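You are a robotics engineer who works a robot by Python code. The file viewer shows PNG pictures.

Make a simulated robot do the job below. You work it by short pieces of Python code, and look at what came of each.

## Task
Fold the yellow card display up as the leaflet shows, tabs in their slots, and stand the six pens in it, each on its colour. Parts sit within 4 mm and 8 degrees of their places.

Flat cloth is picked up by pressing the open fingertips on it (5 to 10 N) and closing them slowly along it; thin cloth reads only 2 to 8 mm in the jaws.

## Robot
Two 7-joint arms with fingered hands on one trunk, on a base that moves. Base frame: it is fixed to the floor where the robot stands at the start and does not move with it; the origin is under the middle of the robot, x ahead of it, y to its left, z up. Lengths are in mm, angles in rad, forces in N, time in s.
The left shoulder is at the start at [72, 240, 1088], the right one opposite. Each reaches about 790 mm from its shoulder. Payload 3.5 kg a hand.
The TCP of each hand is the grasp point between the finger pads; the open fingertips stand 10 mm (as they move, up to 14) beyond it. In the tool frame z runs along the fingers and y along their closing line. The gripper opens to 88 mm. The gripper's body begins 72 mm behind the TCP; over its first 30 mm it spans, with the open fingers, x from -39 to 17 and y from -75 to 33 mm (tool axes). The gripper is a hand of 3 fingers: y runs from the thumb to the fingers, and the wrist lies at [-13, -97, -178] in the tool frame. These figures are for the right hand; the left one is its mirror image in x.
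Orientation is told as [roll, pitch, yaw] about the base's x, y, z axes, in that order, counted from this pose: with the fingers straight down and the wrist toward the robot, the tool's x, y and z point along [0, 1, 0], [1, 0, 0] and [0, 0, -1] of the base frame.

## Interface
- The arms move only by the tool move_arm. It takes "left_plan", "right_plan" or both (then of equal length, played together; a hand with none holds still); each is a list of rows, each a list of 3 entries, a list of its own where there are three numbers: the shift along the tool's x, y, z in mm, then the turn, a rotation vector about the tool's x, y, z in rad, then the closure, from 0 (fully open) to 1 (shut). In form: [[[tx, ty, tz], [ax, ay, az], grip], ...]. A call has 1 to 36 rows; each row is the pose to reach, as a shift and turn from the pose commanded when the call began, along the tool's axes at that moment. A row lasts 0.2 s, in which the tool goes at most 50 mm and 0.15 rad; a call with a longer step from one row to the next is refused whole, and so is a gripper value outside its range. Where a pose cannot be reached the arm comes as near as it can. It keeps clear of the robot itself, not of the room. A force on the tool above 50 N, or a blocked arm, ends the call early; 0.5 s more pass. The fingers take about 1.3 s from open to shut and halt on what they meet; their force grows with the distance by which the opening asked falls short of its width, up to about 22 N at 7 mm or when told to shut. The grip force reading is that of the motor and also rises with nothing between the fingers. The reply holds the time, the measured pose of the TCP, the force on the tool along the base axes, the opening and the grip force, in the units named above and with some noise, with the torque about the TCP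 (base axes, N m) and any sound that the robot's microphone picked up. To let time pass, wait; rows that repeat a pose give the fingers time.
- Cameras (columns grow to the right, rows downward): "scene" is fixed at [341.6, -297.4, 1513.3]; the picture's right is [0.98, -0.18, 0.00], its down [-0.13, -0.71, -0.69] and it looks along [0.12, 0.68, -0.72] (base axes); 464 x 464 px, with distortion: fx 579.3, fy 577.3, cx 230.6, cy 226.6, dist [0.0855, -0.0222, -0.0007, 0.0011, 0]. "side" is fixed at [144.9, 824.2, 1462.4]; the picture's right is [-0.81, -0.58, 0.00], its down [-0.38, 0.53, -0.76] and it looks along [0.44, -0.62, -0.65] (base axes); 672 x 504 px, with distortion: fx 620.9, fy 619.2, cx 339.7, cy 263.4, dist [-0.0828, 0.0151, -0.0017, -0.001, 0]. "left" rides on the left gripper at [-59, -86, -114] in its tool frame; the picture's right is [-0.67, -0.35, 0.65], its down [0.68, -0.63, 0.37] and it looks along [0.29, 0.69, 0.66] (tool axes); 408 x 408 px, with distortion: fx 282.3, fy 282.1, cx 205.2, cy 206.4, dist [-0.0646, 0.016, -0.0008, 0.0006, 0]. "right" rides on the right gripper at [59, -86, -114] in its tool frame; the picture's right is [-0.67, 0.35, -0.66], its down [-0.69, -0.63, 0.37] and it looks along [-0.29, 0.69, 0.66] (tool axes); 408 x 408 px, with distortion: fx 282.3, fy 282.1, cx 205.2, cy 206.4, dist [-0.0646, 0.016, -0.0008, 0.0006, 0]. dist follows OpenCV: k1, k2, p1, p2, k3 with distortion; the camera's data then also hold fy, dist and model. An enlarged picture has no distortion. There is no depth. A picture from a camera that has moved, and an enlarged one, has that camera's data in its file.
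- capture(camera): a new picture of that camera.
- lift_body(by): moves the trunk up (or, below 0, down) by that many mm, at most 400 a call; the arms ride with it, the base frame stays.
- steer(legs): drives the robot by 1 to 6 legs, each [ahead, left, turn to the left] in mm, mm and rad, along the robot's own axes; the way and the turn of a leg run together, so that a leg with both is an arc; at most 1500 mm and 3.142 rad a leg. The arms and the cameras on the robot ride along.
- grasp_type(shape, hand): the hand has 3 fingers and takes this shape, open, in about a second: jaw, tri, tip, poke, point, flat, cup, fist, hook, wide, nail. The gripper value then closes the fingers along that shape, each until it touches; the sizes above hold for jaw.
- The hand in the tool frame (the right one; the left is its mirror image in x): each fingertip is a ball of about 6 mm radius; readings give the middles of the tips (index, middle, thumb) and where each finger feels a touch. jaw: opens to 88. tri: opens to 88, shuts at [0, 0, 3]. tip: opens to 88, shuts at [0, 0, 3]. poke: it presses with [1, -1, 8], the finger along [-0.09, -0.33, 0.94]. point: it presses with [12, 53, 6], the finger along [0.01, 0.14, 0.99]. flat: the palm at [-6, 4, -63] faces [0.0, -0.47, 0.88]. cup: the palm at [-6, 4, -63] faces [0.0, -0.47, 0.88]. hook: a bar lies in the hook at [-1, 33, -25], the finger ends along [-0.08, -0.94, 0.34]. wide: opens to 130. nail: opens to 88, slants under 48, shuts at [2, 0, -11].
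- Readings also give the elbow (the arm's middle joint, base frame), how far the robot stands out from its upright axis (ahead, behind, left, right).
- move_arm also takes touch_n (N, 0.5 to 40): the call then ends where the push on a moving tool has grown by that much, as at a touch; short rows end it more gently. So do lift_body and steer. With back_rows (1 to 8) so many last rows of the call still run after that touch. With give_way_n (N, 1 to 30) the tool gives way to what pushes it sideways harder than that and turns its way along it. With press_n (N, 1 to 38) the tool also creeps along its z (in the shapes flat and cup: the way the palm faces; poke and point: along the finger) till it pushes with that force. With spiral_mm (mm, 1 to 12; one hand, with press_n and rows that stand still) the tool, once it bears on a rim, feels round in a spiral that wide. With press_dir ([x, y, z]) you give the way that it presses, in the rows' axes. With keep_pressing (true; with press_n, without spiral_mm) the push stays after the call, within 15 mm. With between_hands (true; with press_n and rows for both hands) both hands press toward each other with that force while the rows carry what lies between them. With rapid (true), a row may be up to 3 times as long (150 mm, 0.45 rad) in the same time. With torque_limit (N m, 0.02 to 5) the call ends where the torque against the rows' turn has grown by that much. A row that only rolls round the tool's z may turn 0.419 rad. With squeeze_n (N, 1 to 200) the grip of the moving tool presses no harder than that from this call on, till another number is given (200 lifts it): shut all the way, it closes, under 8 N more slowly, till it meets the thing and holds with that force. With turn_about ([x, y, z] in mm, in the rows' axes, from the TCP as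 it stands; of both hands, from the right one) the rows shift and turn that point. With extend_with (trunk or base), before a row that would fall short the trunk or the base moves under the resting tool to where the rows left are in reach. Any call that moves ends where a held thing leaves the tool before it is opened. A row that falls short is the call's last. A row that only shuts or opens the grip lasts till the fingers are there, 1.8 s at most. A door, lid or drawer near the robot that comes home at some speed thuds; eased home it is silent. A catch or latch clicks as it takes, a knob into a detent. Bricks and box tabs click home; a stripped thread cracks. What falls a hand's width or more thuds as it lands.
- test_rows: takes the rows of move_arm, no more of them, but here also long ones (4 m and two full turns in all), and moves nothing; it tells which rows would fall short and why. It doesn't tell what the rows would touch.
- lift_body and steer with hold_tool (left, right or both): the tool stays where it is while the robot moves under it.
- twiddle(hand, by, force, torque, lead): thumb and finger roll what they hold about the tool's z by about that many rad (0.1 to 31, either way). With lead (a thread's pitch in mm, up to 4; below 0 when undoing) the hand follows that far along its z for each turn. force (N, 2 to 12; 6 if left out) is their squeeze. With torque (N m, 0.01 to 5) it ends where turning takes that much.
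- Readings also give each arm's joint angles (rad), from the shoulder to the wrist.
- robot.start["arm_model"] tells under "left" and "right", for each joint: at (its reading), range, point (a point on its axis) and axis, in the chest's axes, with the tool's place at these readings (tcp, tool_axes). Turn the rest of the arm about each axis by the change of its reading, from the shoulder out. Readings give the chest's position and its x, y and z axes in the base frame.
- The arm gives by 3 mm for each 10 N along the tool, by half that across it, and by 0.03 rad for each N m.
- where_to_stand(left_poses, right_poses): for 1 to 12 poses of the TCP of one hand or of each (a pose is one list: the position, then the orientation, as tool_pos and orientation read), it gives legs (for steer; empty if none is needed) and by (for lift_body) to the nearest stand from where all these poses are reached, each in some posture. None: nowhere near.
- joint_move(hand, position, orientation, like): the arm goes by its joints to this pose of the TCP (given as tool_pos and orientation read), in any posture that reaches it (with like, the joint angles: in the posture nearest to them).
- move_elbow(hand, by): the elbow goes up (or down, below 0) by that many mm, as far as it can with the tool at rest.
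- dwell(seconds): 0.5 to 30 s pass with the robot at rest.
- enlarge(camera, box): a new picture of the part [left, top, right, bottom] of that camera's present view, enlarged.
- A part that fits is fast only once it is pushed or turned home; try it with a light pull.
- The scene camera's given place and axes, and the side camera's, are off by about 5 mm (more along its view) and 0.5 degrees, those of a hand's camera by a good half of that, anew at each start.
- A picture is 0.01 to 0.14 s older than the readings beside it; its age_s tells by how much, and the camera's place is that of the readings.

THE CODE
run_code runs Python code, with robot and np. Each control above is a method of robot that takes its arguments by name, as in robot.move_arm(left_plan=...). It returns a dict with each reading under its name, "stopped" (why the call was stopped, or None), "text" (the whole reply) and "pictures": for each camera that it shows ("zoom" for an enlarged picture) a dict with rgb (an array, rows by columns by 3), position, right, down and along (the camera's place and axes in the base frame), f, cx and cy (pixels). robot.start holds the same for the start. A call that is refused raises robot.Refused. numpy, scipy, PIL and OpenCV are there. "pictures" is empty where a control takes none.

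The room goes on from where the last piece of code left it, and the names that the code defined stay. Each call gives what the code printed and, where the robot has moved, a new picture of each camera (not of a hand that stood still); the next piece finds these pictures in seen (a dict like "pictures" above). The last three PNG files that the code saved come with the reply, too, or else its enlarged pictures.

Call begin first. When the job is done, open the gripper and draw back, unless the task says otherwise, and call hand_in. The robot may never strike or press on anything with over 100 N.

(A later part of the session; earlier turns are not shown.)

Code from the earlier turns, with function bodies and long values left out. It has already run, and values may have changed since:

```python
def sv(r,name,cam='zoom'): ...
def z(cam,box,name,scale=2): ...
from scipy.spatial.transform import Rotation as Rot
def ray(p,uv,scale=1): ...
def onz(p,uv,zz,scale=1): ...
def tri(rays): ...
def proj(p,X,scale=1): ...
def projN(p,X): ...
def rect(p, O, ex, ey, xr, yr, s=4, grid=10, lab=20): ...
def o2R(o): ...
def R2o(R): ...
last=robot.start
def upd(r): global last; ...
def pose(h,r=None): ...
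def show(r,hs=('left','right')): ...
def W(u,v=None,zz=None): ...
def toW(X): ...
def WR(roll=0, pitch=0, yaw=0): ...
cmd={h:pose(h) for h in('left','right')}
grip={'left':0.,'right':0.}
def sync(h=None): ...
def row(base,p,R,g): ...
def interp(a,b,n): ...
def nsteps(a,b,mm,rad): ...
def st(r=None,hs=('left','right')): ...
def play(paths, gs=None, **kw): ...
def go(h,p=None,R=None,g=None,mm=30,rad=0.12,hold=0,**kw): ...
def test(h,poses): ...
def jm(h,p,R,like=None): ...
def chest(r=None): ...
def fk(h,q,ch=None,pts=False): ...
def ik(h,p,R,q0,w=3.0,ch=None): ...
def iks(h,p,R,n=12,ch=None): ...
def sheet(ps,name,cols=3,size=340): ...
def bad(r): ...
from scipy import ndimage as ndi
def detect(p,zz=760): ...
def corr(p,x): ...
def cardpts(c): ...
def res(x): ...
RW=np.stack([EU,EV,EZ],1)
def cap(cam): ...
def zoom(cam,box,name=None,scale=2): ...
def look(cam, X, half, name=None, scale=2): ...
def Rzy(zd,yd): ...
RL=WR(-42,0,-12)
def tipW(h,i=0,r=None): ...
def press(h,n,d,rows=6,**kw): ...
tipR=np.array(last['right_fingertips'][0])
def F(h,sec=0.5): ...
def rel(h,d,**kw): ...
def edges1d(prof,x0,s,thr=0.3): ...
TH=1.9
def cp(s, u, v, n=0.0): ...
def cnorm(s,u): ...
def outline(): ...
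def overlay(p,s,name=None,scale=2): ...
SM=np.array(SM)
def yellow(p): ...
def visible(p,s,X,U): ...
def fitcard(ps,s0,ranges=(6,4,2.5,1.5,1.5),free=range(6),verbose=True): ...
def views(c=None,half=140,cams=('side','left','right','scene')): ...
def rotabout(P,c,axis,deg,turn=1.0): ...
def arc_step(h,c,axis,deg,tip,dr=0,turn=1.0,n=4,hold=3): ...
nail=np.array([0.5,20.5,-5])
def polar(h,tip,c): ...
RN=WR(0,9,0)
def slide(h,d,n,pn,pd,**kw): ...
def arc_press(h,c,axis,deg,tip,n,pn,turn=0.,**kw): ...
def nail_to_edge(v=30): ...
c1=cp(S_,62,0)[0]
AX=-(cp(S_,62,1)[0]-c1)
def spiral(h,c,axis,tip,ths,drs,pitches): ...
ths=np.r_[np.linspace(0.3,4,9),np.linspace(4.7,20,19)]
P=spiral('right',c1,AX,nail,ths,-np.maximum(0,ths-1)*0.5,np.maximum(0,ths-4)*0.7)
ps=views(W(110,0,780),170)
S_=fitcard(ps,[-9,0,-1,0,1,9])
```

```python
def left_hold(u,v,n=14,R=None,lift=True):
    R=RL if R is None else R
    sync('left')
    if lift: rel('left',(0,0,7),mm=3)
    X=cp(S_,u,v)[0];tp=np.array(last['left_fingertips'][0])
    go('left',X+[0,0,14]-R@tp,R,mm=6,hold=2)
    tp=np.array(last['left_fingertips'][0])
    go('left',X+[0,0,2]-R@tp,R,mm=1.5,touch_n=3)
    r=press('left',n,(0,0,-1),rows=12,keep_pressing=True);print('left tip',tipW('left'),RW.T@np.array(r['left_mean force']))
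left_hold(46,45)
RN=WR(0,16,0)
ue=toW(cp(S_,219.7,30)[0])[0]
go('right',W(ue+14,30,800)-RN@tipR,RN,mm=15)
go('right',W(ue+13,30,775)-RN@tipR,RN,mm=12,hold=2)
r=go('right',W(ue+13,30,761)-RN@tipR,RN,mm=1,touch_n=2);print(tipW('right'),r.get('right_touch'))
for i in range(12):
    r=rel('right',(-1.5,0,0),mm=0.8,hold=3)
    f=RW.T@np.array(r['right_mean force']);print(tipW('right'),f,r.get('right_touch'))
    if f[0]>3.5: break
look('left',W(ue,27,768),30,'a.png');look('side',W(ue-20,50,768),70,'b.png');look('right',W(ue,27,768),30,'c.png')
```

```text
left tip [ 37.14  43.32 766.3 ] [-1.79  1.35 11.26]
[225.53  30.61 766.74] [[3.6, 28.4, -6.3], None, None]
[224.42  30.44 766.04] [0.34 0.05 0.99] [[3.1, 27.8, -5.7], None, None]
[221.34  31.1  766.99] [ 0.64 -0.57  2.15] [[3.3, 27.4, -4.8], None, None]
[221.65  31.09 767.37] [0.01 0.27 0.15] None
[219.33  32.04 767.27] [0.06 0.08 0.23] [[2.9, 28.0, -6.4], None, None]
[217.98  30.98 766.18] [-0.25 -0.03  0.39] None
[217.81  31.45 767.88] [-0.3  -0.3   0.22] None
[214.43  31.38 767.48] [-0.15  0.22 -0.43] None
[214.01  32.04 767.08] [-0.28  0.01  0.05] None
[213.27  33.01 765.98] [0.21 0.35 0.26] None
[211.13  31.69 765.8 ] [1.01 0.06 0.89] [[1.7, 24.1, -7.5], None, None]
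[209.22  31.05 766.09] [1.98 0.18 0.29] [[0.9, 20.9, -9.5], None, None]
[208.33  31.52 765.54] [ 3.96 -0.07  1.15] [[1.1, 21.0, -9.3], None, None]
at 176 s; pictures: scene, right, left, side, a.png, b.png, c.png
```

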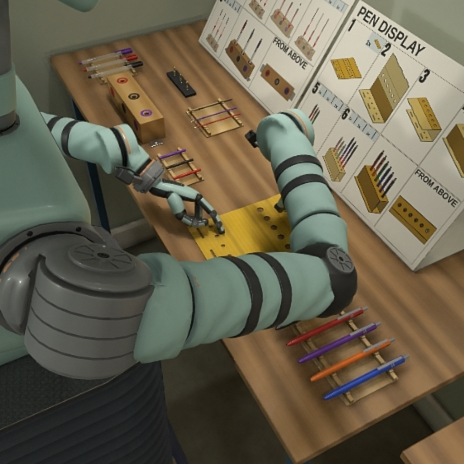

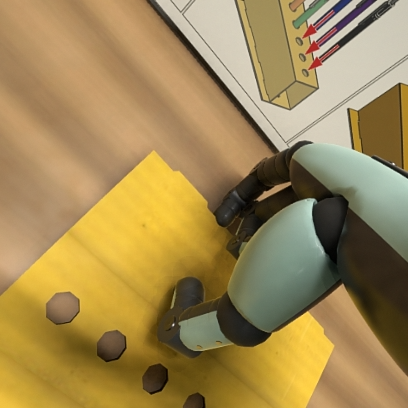

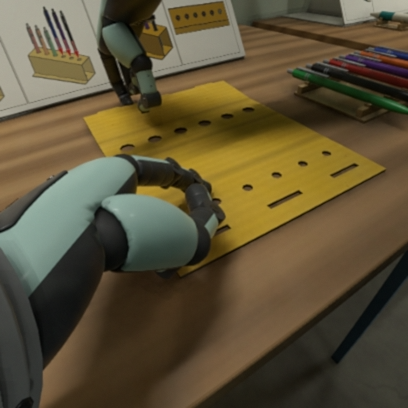

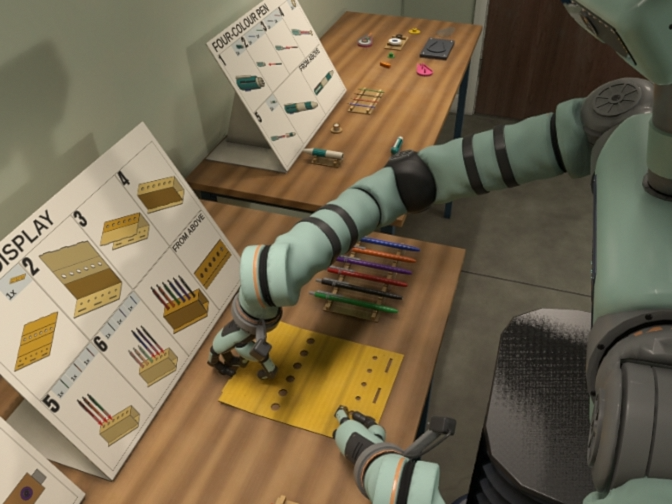

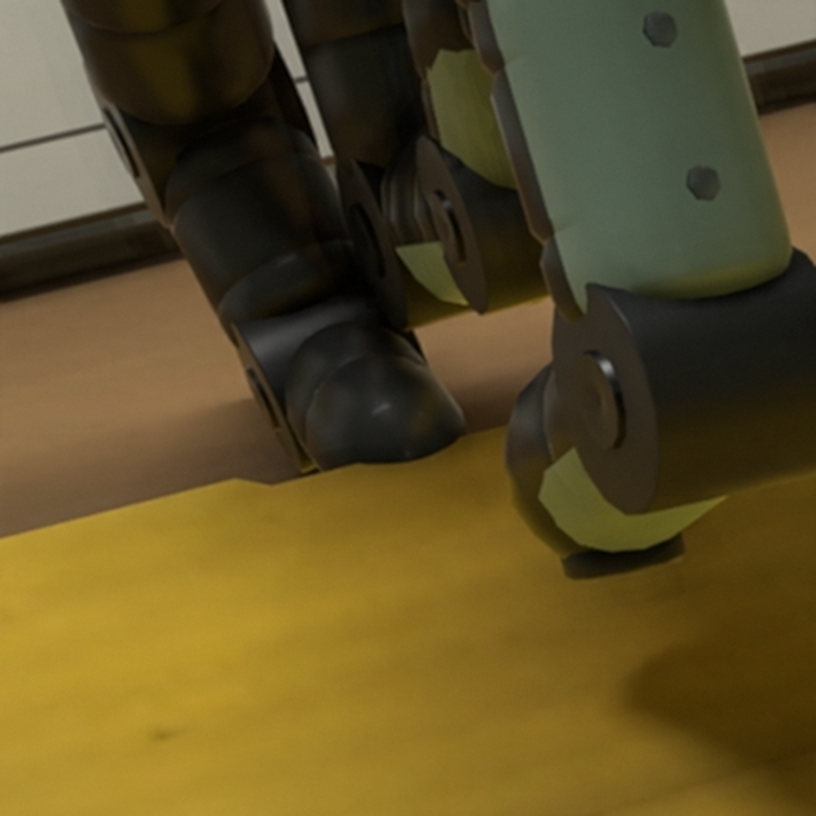

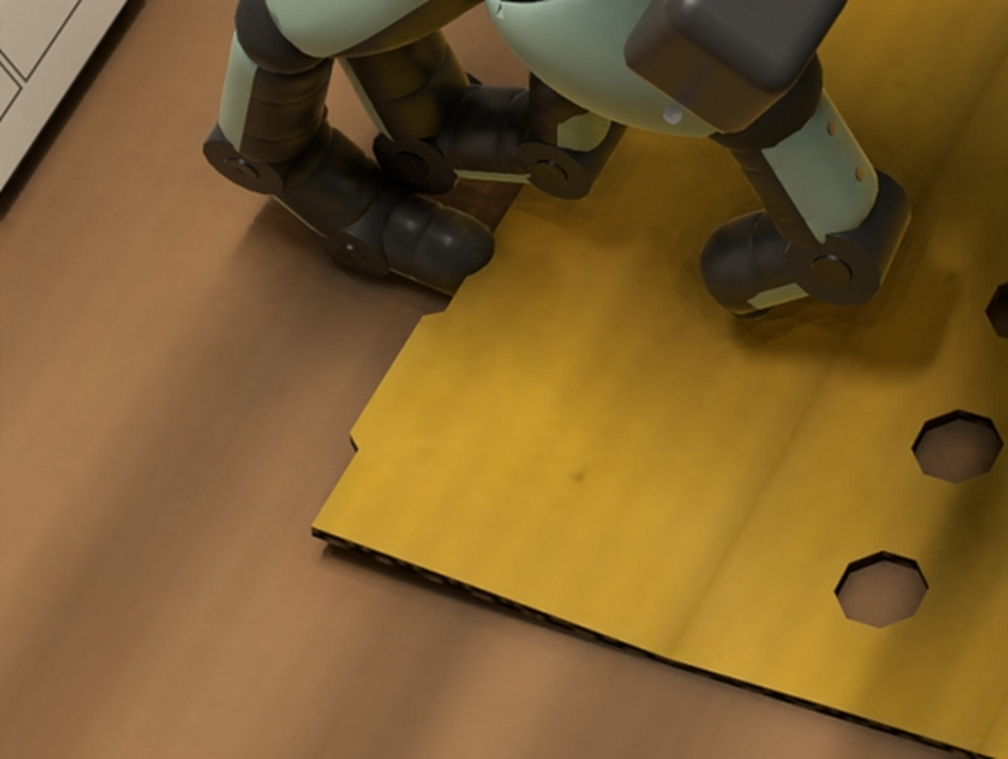

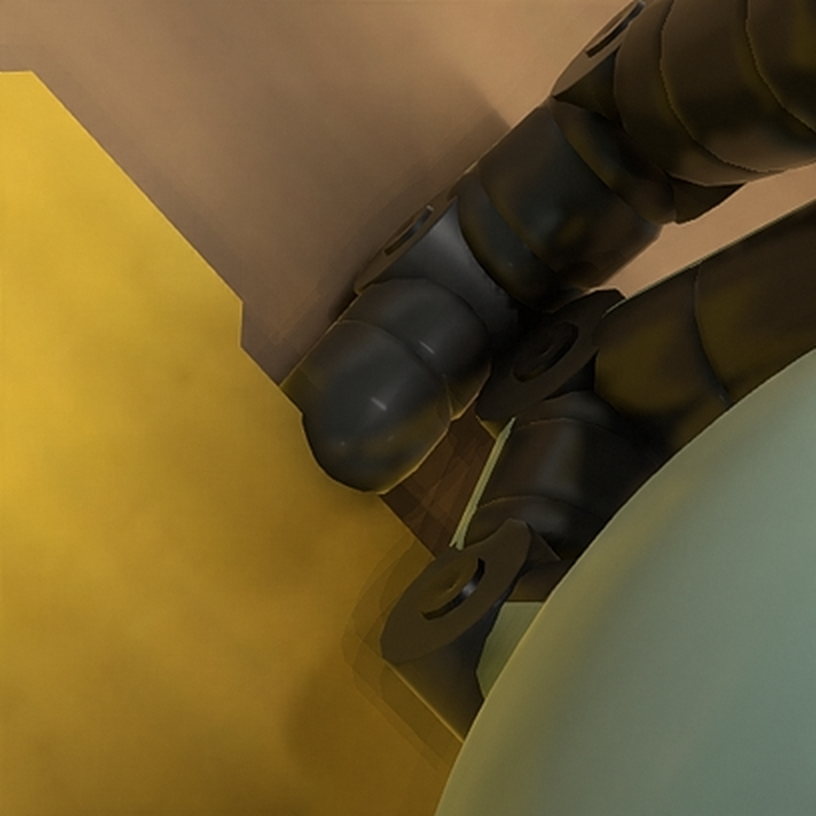

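```python
ps=views(W(110,0,780),170)
S_=fitcard(ps,[-13,2,-1.4,0,0,7]);print(toW(cp(S_,219.7,30)[0]))
c1=cp(S_,62,0)[0];AX=-(cp(S_,62,1)[0]-c1);ball=np.array([0.5,21,-10.])
dr=-0.7
for i in range(6):
    t=np.arange(1,6)/5
    P=spiral('right',c1,AX,ball,3*t,dr*t,1.0*t)
    r=play({'right':P+[P[-1]]*2})
    a,rad,fr,ft=polar('right',ball,c1);print(np.array([a,rad,fr,ft]),r.get('right_touch'))
    dr=float(np.clip(-0.7+(fr-2.5)/1.5,-2.5,0.3))
    if r.get('right_touch') is None or bad(r): break
ps=views(W(110,0,800),170)
S1=fitcard(ps,[S_[0],S_[1],S_[2],a-10,8,14])
overlay(ps[0],S1,'a.png');overlay(ps[1],S1,'b.png');look('right',pose('right')[0]+pose('right')[1]@nail,30,'c.png')
```

```text
card [-15.19   2.2   -1.6    0.52  -1.27   7.99] n [251, 225, 78, 141] med 0.31
[204.82  26.06 768.04]
[  4.97 157.53   4.99  -0.39] [[1.4, 20.5, -9.1], None, None]
[  7.47 158.07   3.53   0.1 ] [[1.1, 19.8, -7.9], None, None]
[ 11.19 158.     2.66  -0.03] [[1.2, 20.0, -8.0], None, None]
[ 13.15 158.8    2.17  -0.09] [[1.5, 21.4, -6.3], None, None]
[ 16.32 157.39   3.51  -0.25] [[0.7, 21.2, -6.7], None, None]
[ 19.46 157.26   3.25  -0.76] [[0.1, 19.8, -7.5], None, None]
card [-17.28   3.32  -2.05   5.88  10.5   19.14] n [266, 225, 101, 105] med 0.37
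at 186 s; pictures: scene, right, side, a.png, b.png, c.png
```

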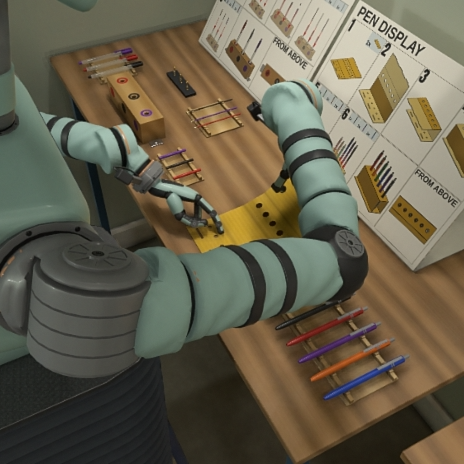

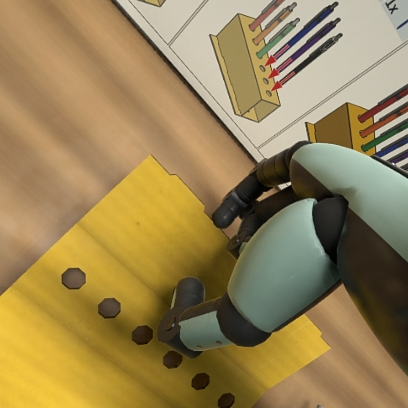

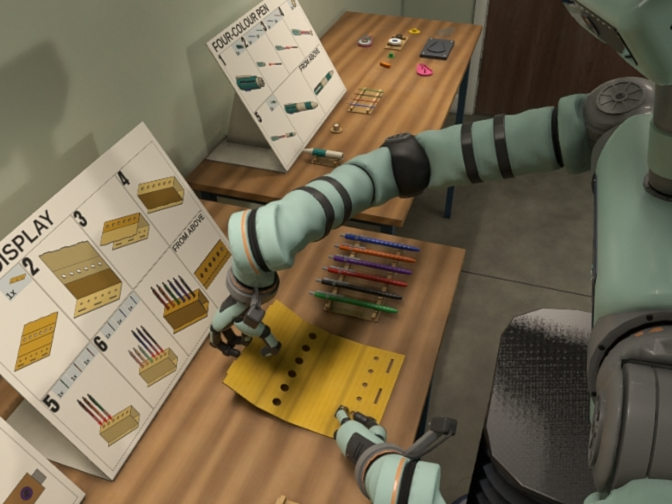

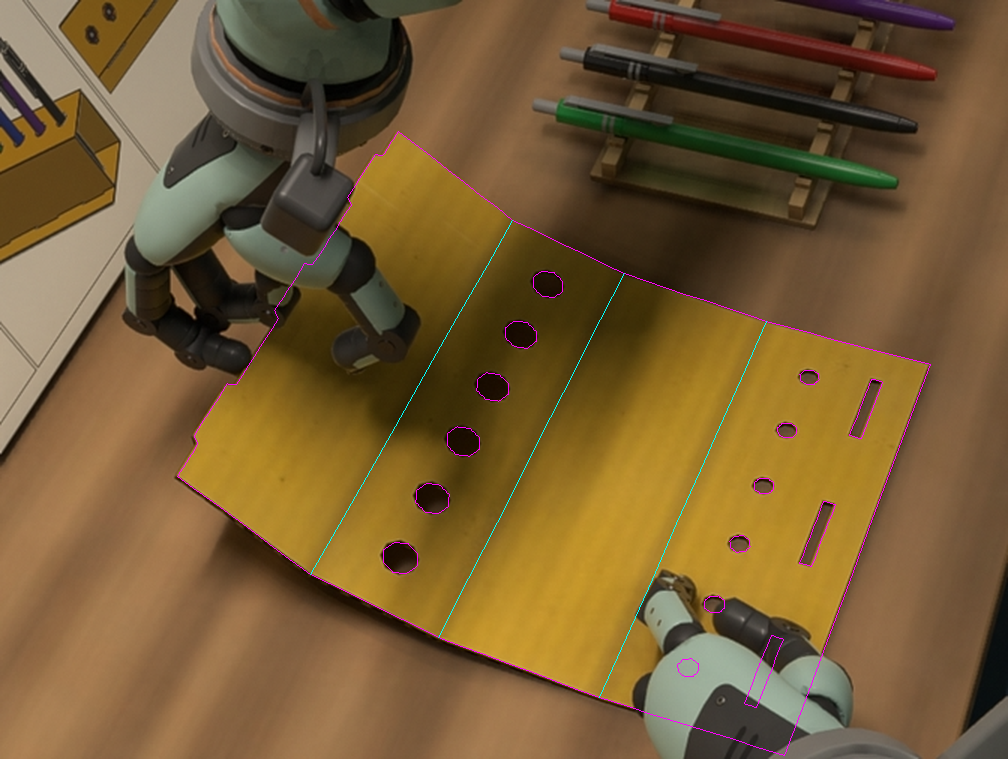

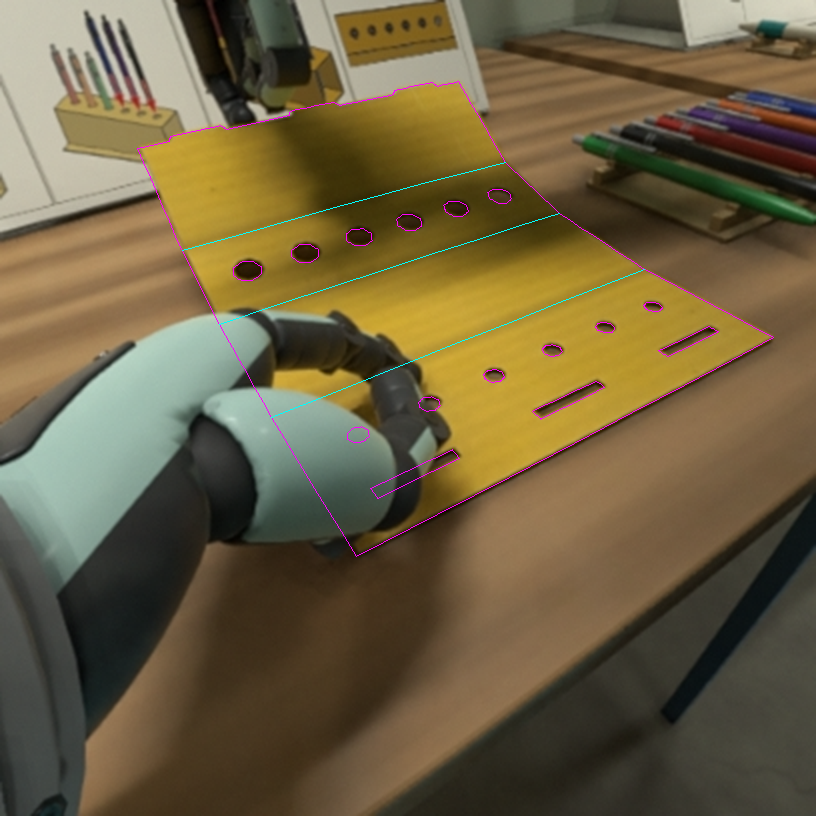

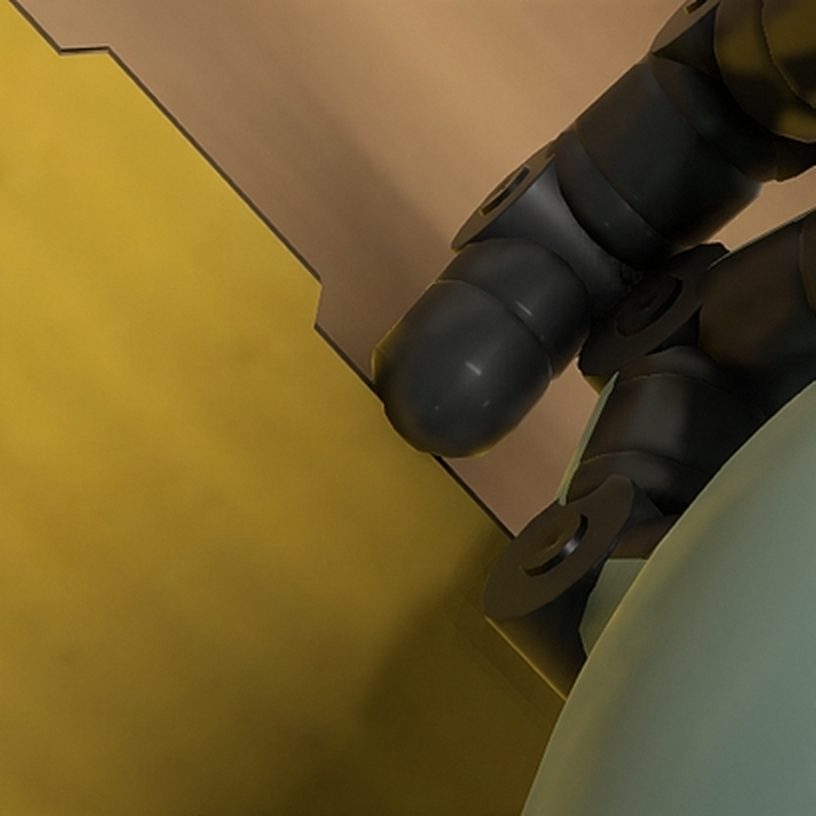

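```python
S_=S1;c1=cp(S_,62,0)[0];AX=-(cp(S_,62,1)[0]-c1);dr=-0.3
for i in range(12):
    t=np.arange(1,5)/4
    P=spiral('right',c1,AX,ball,4*t,dr*t,-0.5*t)
    r=play({'right':P+[P[-1]]*2})
    a,rad,fr,ft=polar('right',ball,c1);print(np.array([a,rad,fr,ft]),r.get('right_touch'))
    dr=float(np.clip(-0.5+(fr-2.0)/1.0,-2.5,0.7))
    if r.get('right_touch') is None or bad(r): break
ps=views(W(80,0,830),170)
S1=fitcard(ps,[S_[0]-1,S_[1],S_[2],a-20,20,25],ranges=(10,8,6,4,2.5,1.5,1.5))
overlay(ps[0],S1,'a.png');overlay(ps[1],S1,'b.png');look('right',pose('right')[0]+pose('right')[1]@nail,30,'c.png')
```

```text
[ 23.5  159.18   2.9   -0.5 ] [[0.3, 20.7, -6.4], None, None]
[ 27.32 158.58   1.26  -0.67] [[-1.9, 20.7, -6.2], None, None]
[ 31.72 158.48   2.02  -0.37] [[-1.7, 21.1, -5.4], None, None]
[ 35.31 156.5    0.67  -1.  ] [[-0.9, 20.2, -5.9], None, None]
[ 38.93 154.24   2.61  -0.32] [[0.1, 20.9, -6.1], None, None]
[ 43.26 153.75   0.98  -0.4 ] [[-0.8, 21.2, -6.0], None, None]
[ 47.27 152.65   1.51  -0.6 ] [[0.7, 20.0, -5.9], None, None]
[ 51.11 152.32   0.91  -1.12] [[-0.9, 20.4, -6.2], None, None]
[ 55.21 149.44   0.98  -0.35] [[0.8, 20.3, -6.1], None, None]
[ 59.35 148.31   1.22  -0.45] [[-0.4, 19.6, -5.9], None, None]
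[ 63.16 147.03   0.85  -0.65] [[-1.7, 19.7, -5.4], None, None]
[ 67.1  144.59   1.06  -0.73] [[0.6, 19.7, -5.2], None, None]
card [-17.1    2.92  -2.05  31.13  48.16  17.32] n [231, 218, 209, 111] med 0.3
at 203 s; pictures: scene, right, side, a.png, b.png, c.png
```

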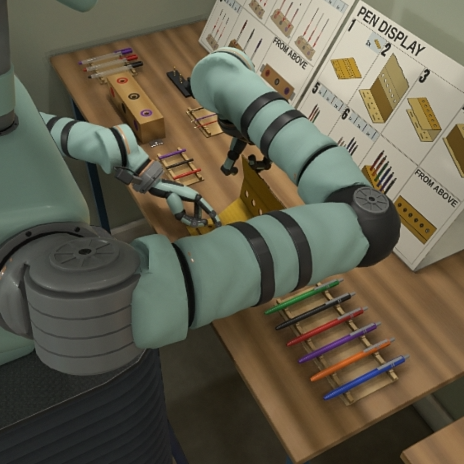

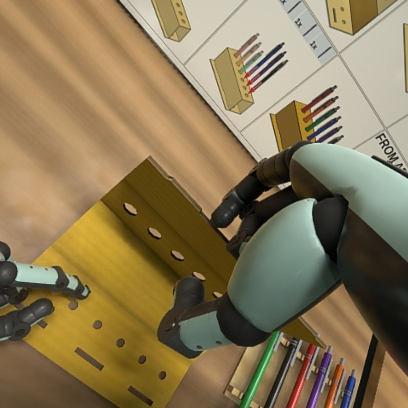

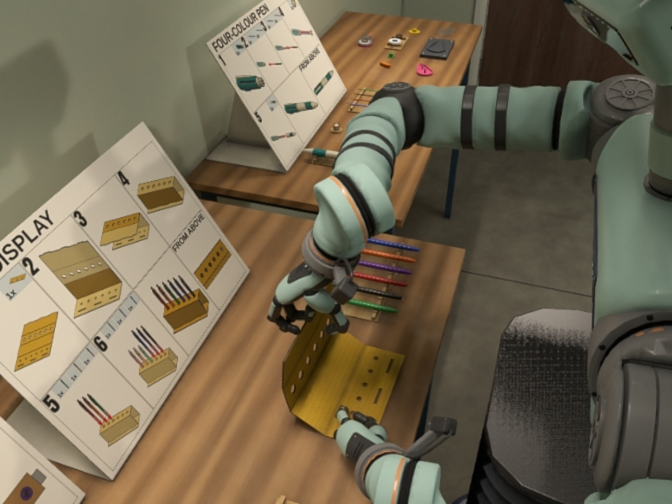

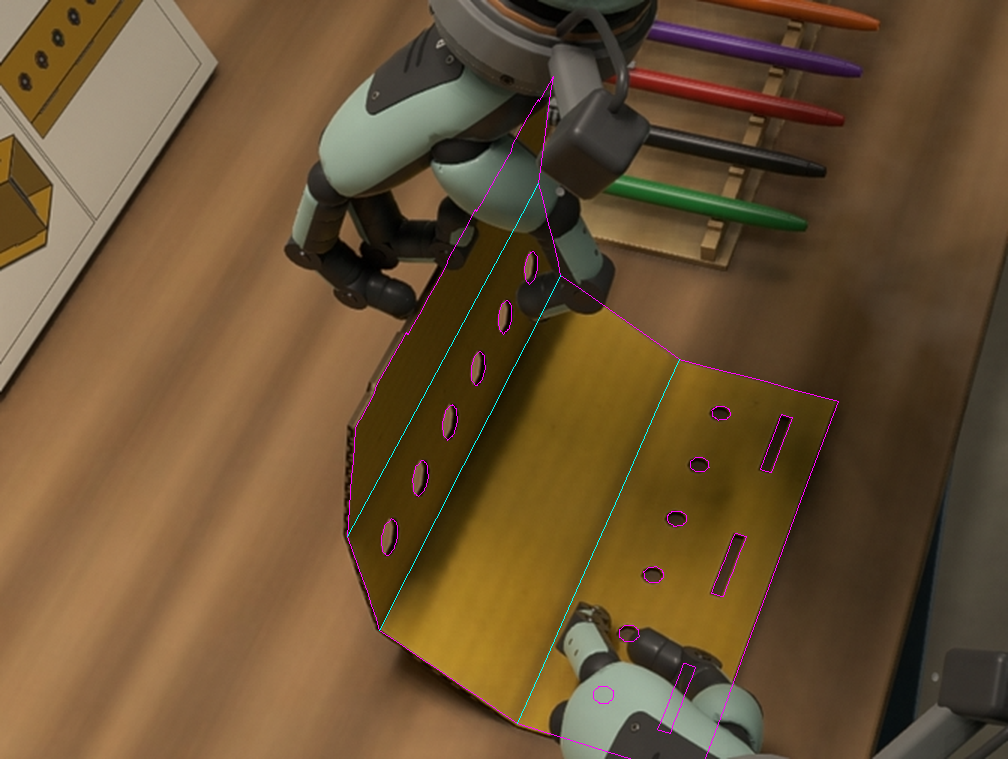

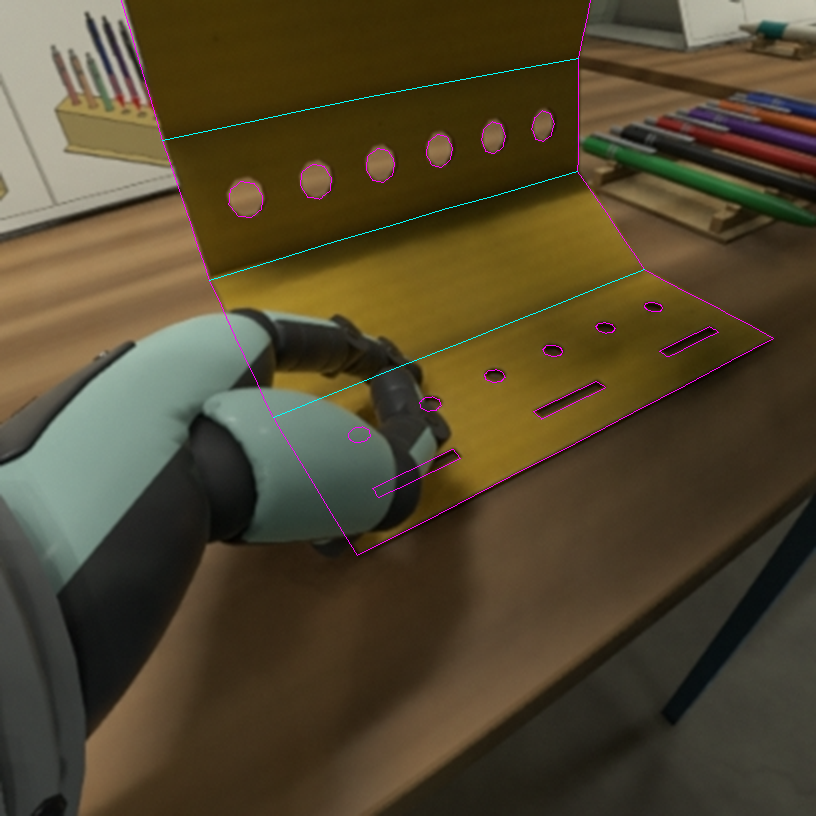

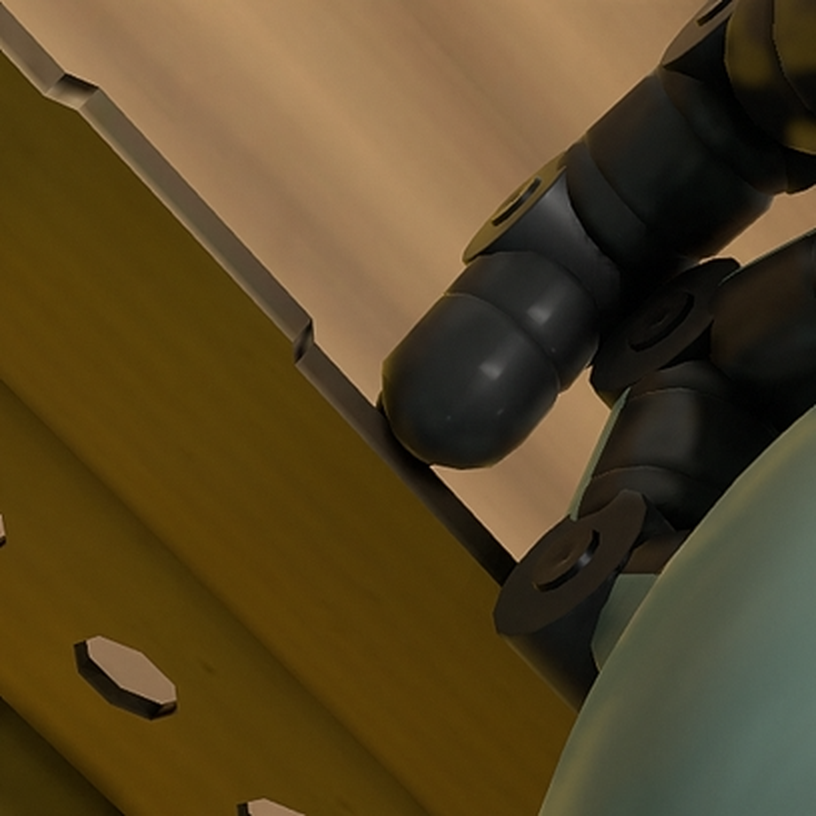

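```python
S_=S1
t=np.arange(1,25)/24
P=spiral('right',c1,AX,ball,-42*t,22*t,0*t)
r=play({'right':P+[P[-1]]*2});print(np.array(polar('right',ball,c1)),r.get('right_touch'))
r=rel('right',(5,0,25),mm=10,hold=3)
ps=views(W(80,0,800),170)
def fitmulti(ps,s0,spans=(10,15,10),**kw):
    best=None;Ys=[yellow(p) for p in ps]
    for d1 in(-spans[0],0,spans[0]):
        for d2 in(-spans[1],0,spans[1]):
            s=fitcard(ps,np.array(s0,float)+[0,0,0,d1,d2,0],ranges=(10,6,3,1.5),verbose=False,**kw);sc=score(ps,s,Ys)
            if best is None or sc>best[0]: best=(sc,s)
    return fitcard(ps,best[1],ranges=(2.5,1.5,1.5),**kw)
def score(ps,s,Ys):
    tot=0
    for p,Y in zip(ps,Ys):
        sg=np.sign(((p['position']-cp(s,SM[:,0],SM[:,1]))*cnorm(s,SM[:,0])).sum(1))*TH/2
        X=cp(s,SM[:,0],SM[:,1],sg);uv=projN(p,X);tn=projN(p,cp(s,SM[:,0]+SM[:,2]*0.3,SM[:,1]+SM[:,3]*0.3,sg))-uv
        tn/=np.linalg.norm(tn,axis=1)[:,None]+1e-9;nn=np.stack([-tn[:,1],tn[:,0]],1)
        smp=lambda Q:ndi.map_coordinates(Y,[Q[...,1],Q[...,0]],order=1,mode='nearest')
        tot+=np.minimum(np.abs(smp(uv+nn*1.5)-smp(uv-nn*1.5)),0.25)[visible(p,s,X,SM[:,0])].sum()
    return tot
S1=fitmulti(ps,[S_[0],S_[1],S_[2],12,25,8])
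overlay(ps[0],S1,'a.png');overlay(ps[1],S1,'b.png')
```

```text
[ 25.53 167.97  -0.22   0.08] None
card [-17.     3.    -2.11  13.44  24.97   9.69] n [260, 247, 96, 109] med 0.29
at 210 s; pictures: scene, right, left, side, a.png, b.png
```

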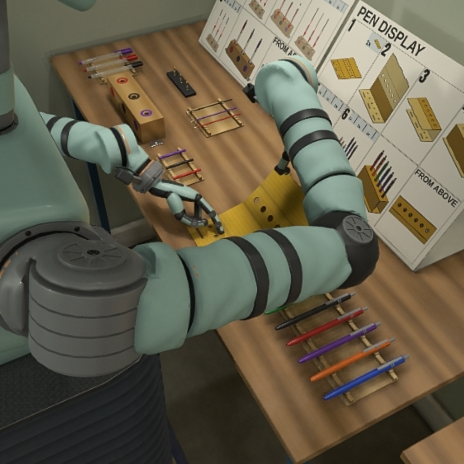

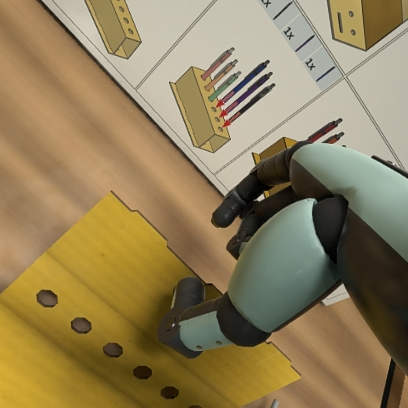

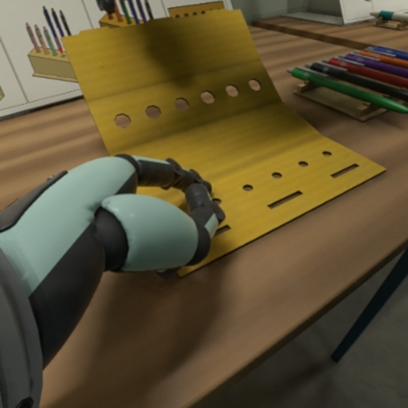

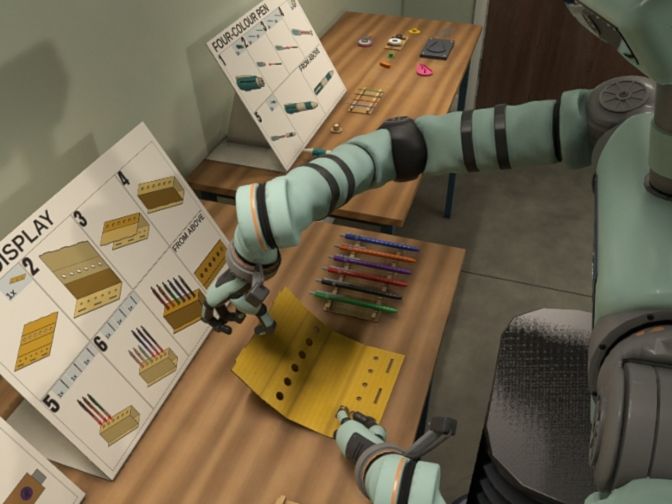

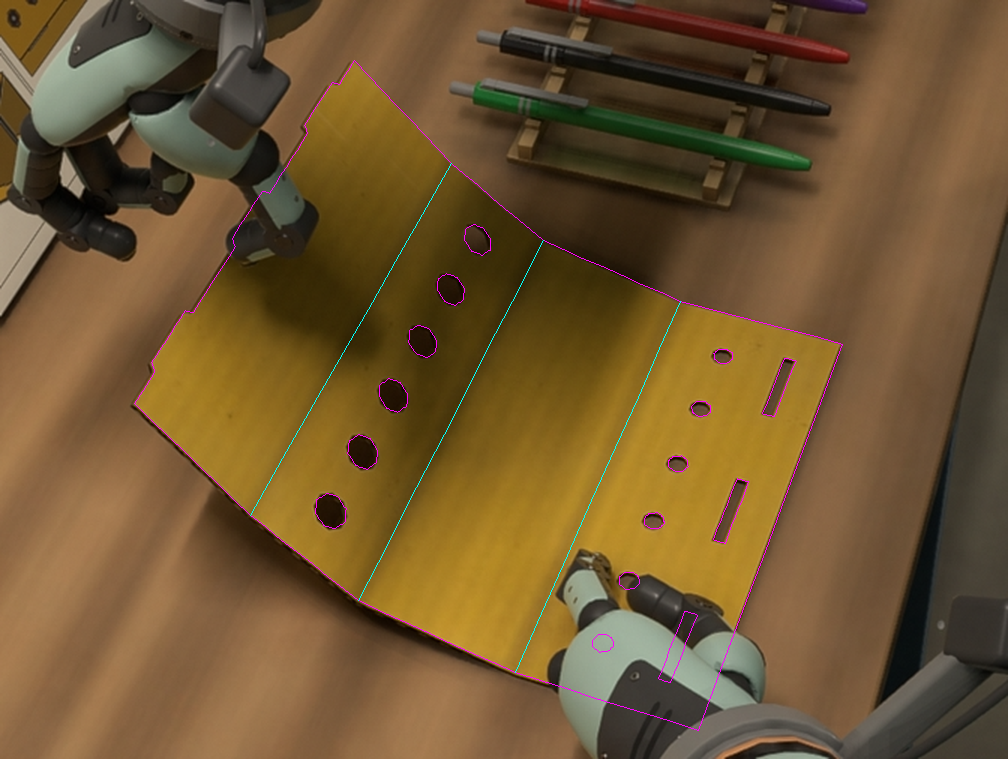

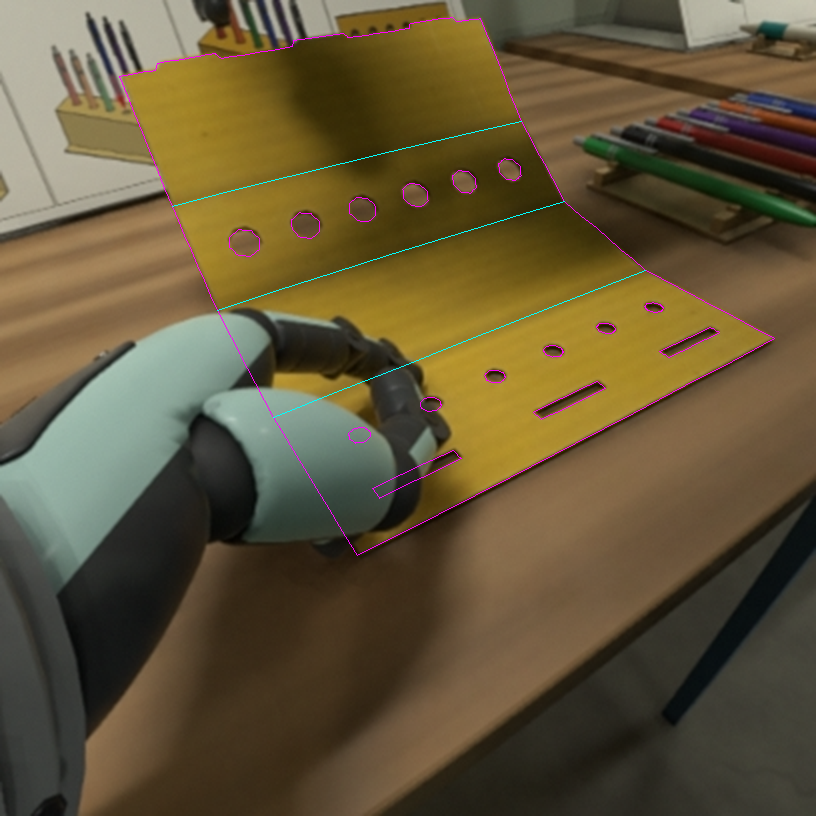

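```python
S_=S1
r=go('right',W(170,30,900),WR(0,35,0),mm=15)
r=upd(robot.grasp_type(shape='jaw',hand='right'));grip['right']=0.;print(r['right_fingertips'])
tipJ=np.array([-2,49.5,2.])
def Ryaw(s): return Rot.from_euler('z',s[2],degrees=True).as_matrix()
RA=Ryaw(S_)@WR(0,50,0)
X0=cp(S_,240,38,-16)[0];X1=cp(S_,197,38,-13)[0];X2=cp(S_,197,38,-7.5)[0]
print(toW(X0),toW(X1))
print(test('right',[(X0+[0,0,20]-RA@tipJ,RA),(X0-RA@tipJ,RA),(X1-RA@tipJ,RA)])['text'])
r=go('right',X0+[0,0,20]-RA@tipJ,RA,mm=15)
r=go('right',X0-RA@tipJ,RA,mm=10,hold=1);st()
look('side',W(170,30,850),130,'a.png')
```

```text
[[4.3, 48.9, 1.4], [-8.9, 44.8, 3.7], [1.5, -47.2, 1.6]]
[199.59  33.03 848.49] [168.66  34.17 818.49]
every row is in reach
right fingertips at the last pose, as now bent (base frame): [[573.0, 444.0, 819.0], [574.0, 430.0, 820.0], [514.0, 423.0, 894.0]]
t 213.8 stopped: None
  left [-13.7   62.99 758.7 ] [-41.88  -0.57 -11.82] F [-1.64 -0.21 12.9 ] w 80.6 gf 0.0 elb [-259.  434.  868.] q [0.127, 0.873, -0.576, 2.398, 0.808, -0.895, 1.274]
  right [169.95  38.03 888.  ] [ 0.17 49.73 -1.91] F [ 0.29 -0.09 -0.2 ] w 85.6 gf 0.0 elb [  43. -187. 1054.] q [1.67, 0.182, -0.969, 0.81, 2.248, -2.285, 1.812]
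  >> left_still pressing with: 14
  >> left_touch: [[-9.1, 57.3, 3.9], -, -]
  >> right joints allow a turn about the tool's z of: [0.349, -1.396]
at 214 s; pictures: scene, right, left, side, a.png
```

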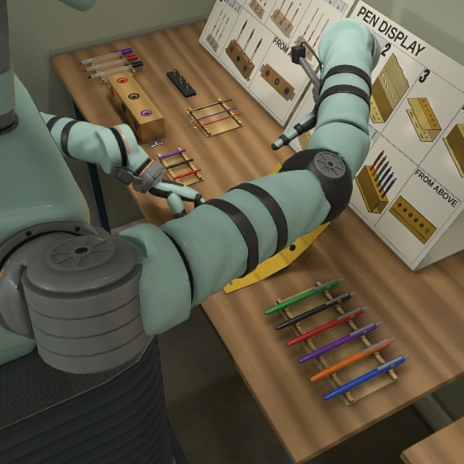

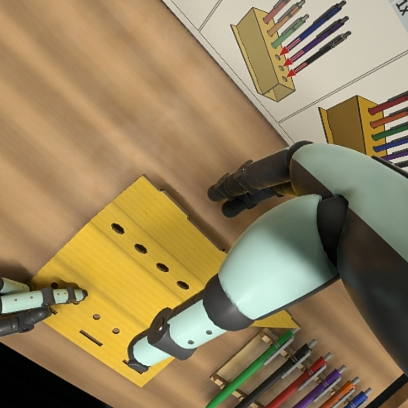

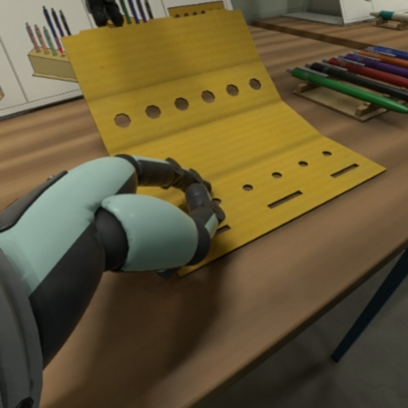

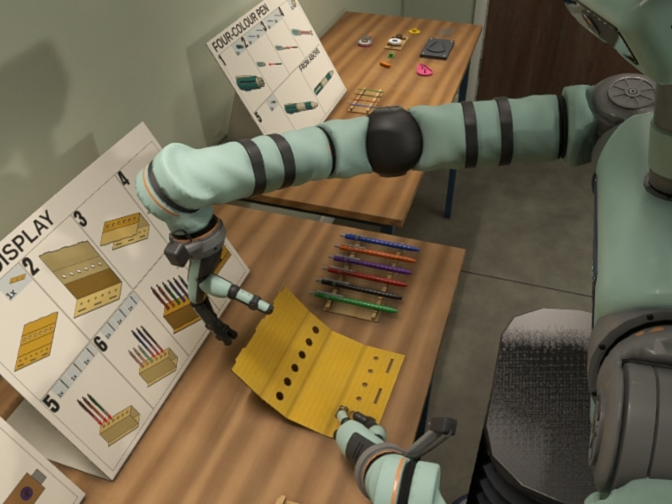

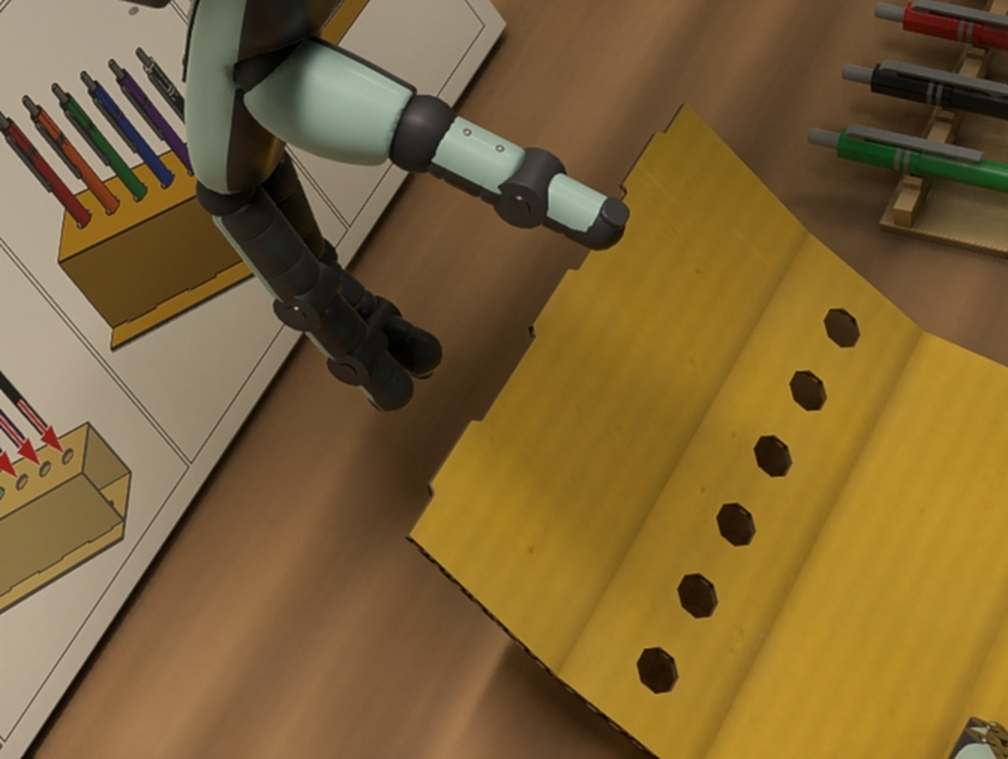

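```python
print(last['right_fingertips'])
X1=cp(S_,197,45,-14)[0];X2=cp(S_,197,45,-5.5)[0]
r=go('right',X1-RA@tipJ,RA,mm=6)
r=go('right',X2-RA@tipJ,RA,mm=2,hold=3);st(hs=['right'])
sync('left');r=rel('left',(0,0,9),mm=1.5,hold=2)
ps=views(W(80,0,800),170)
S1=fitcard(ps,S_);overlay(ps[0],S1,'a.png');overlay(ps[1],S1,'b.png')
```

```text
[[4.5, 49.1, 1.9], [-9.0, 49.8, 2.8], [-0.1, -50.3, 1.1]]
t 217.4 stopped: None
  right [133.88  44.76 861.3 ] [ 0.17 49.73 -2.02] F [ 0.3  -0.13  0.45] w 85.6 gf 0.0 elb [  43. -208. 1026.] q [1.574, 0.222, -0.991, 1.045, 2.222, -2.248, 1.946]
  >> left_still pressing with: 14
  >> left_touch: [[-8.5, 57.1, 3.4], -, -]
  >> right joints allow a turn about the tool's z of: [0.698, -1.745]
card [-18.05   4.73  -2.03  15.52  25.21   8.94] n [267, 247, 207, 63] med 0.3
at 219 s; pictures: scene, right, left, side, a.png, b.png
```

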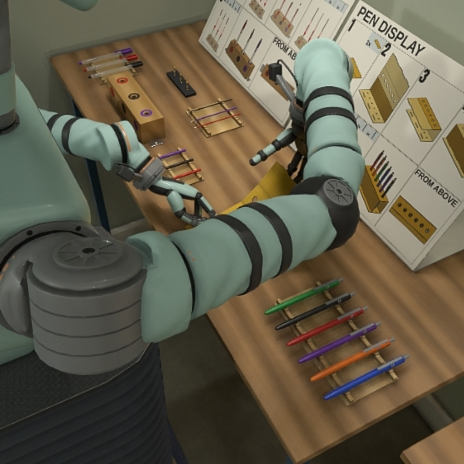

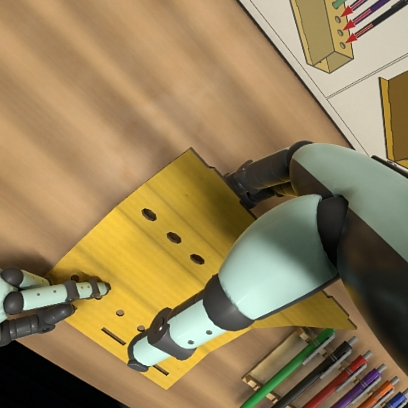

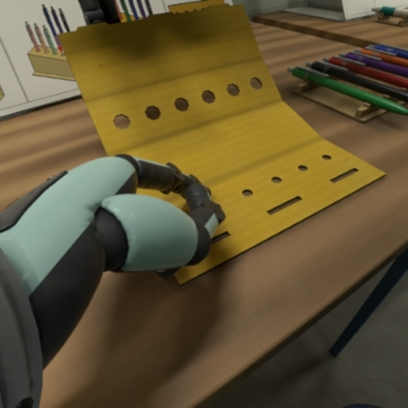

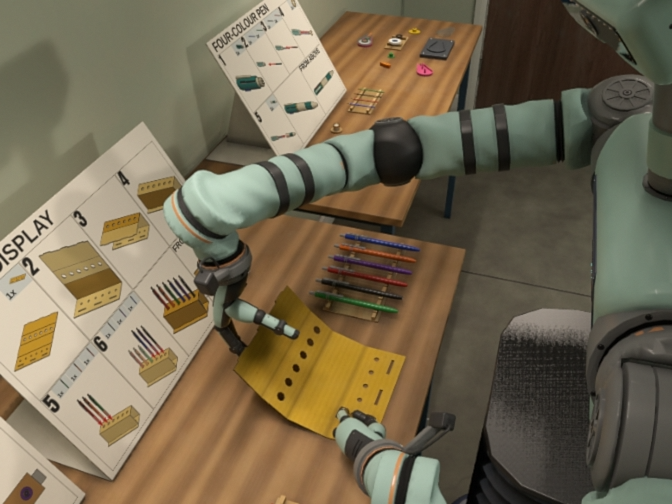

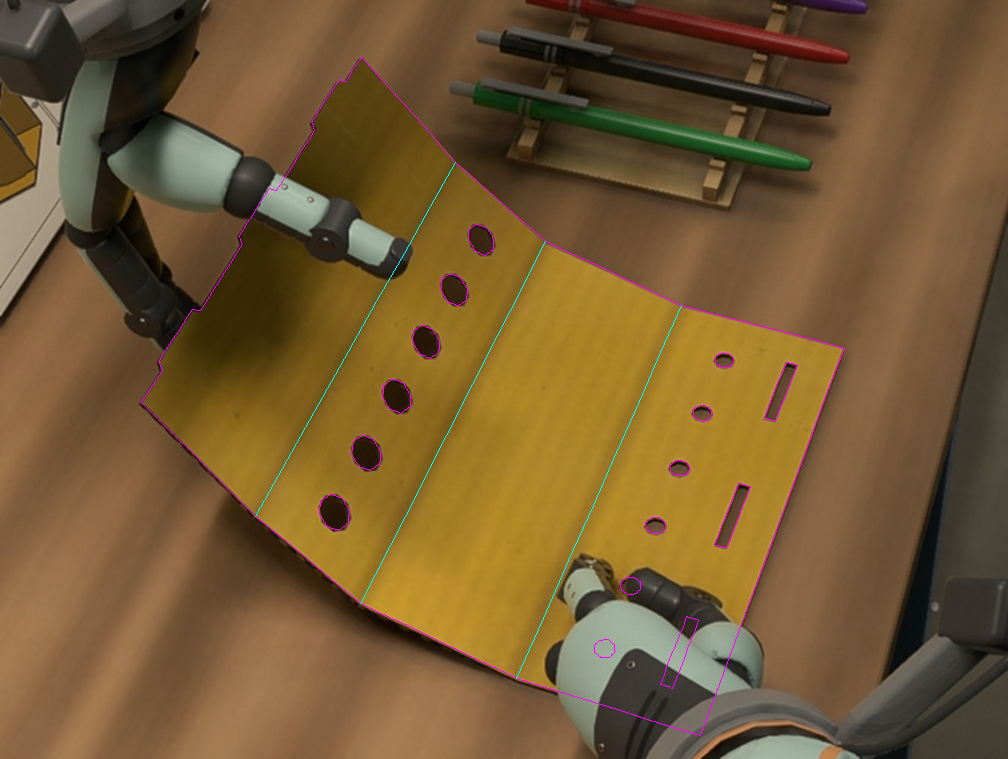

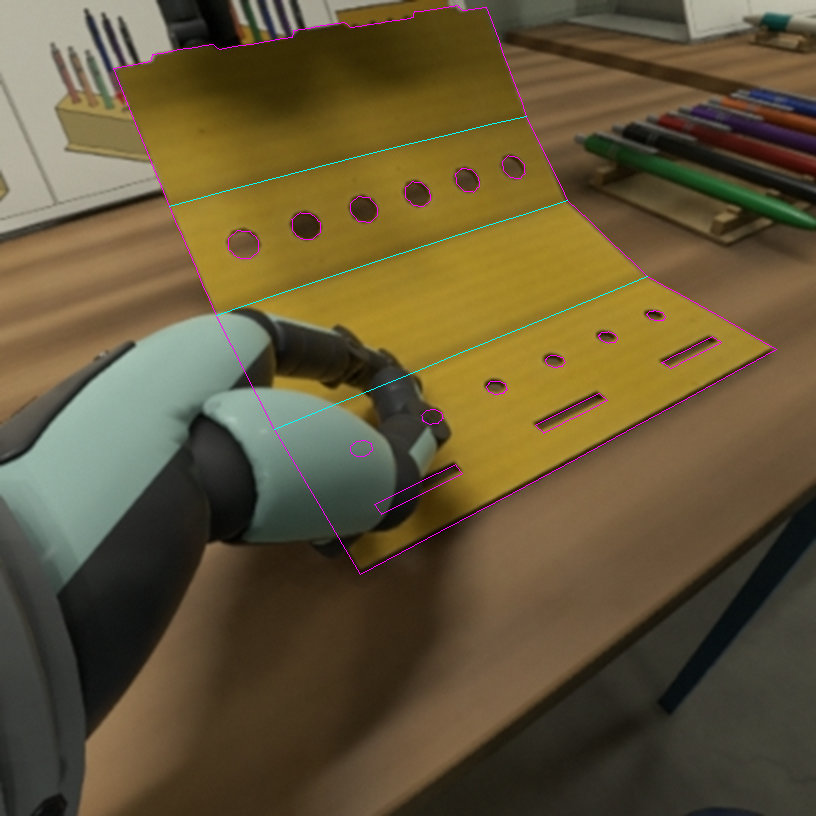

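```python
S_=S1
left_hold(39,39.3,n=12,lift=False)
def a23(a1,s0):
    M1=min(a1-s0[3]+1,5.2+0.365*a1);return [a1,max(s0[4]+0.55*M1,(0.55*M1-5.2)/0.365),s0[5]+0.22*M1]
S0=S_.copy();S0[3]=14
def push_path(a_from,a_to,n,uf=197,v=45):
    P=[]
    for a1 in np.linspace(a_from,a_to,n+1)[1:]:
        s=np.r_[S_[:3],a23(a1,S0)];phi=s[3:].sum();R=Ryaw(S_)@WR(0,float(np.interp(phi,[48,170],[50,22])),0)
        P.append((cp(s,uf,v,-6.5)[0]-R@tipJ,R))
    return P,s
P,s=push_path(16,55,20)
r=play({'right':P+[P[-1]]*3});st();print(s)
ps=views(W(80,0,830),170)
S1=fitmulti(ps,s);overlay(ps[0],S1,'a.png');overlay(ps[1],S1,'b.png')
```

```text
left tip [ 25.2   39.34 767.8 ] [-0.56  0.29  9.44]
t 230.8 stopped: None
  left [-26.1   60.35 759.4 ] [-42.06  -0.86 -12.28] F [-0.4   1.   11.64] w 80.4 gf 0.1 elb [-271.  434.  867.] q [0.087, 0.873, -0.579, 2.426, 0.777, -0.885, 1.265]
  right [ 32.5   51.85 916.4 ] [ 0.23 35.87 -2.14] F [ 0.7  -0.33 -0.18] w 85.5 gf 0.1 elb [  53. -249. 1071.] q [1.693, 0.405, -1.115, 1.74, 2.246, -2.15, 2.449]
  >> left_still pressing with: 12
  >> left_touch: [[-8.9, 54.6, 3.7], -, -]
  >> right_touch: [-, [-8.8, 46.2, 6.7], -]
  >> right joints allow a turn about the tool's z of: [0.873, -2.269]
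[-18.05   4.73  -2.03  55.    39.11  14.5 ]
card [-23.88   2.73   0.21  49.38  44.63   9.48] n [247, 201, 121, 80] med 0.3
at 231 s; pictures: scene, right, left, side, a.png, b.png
```

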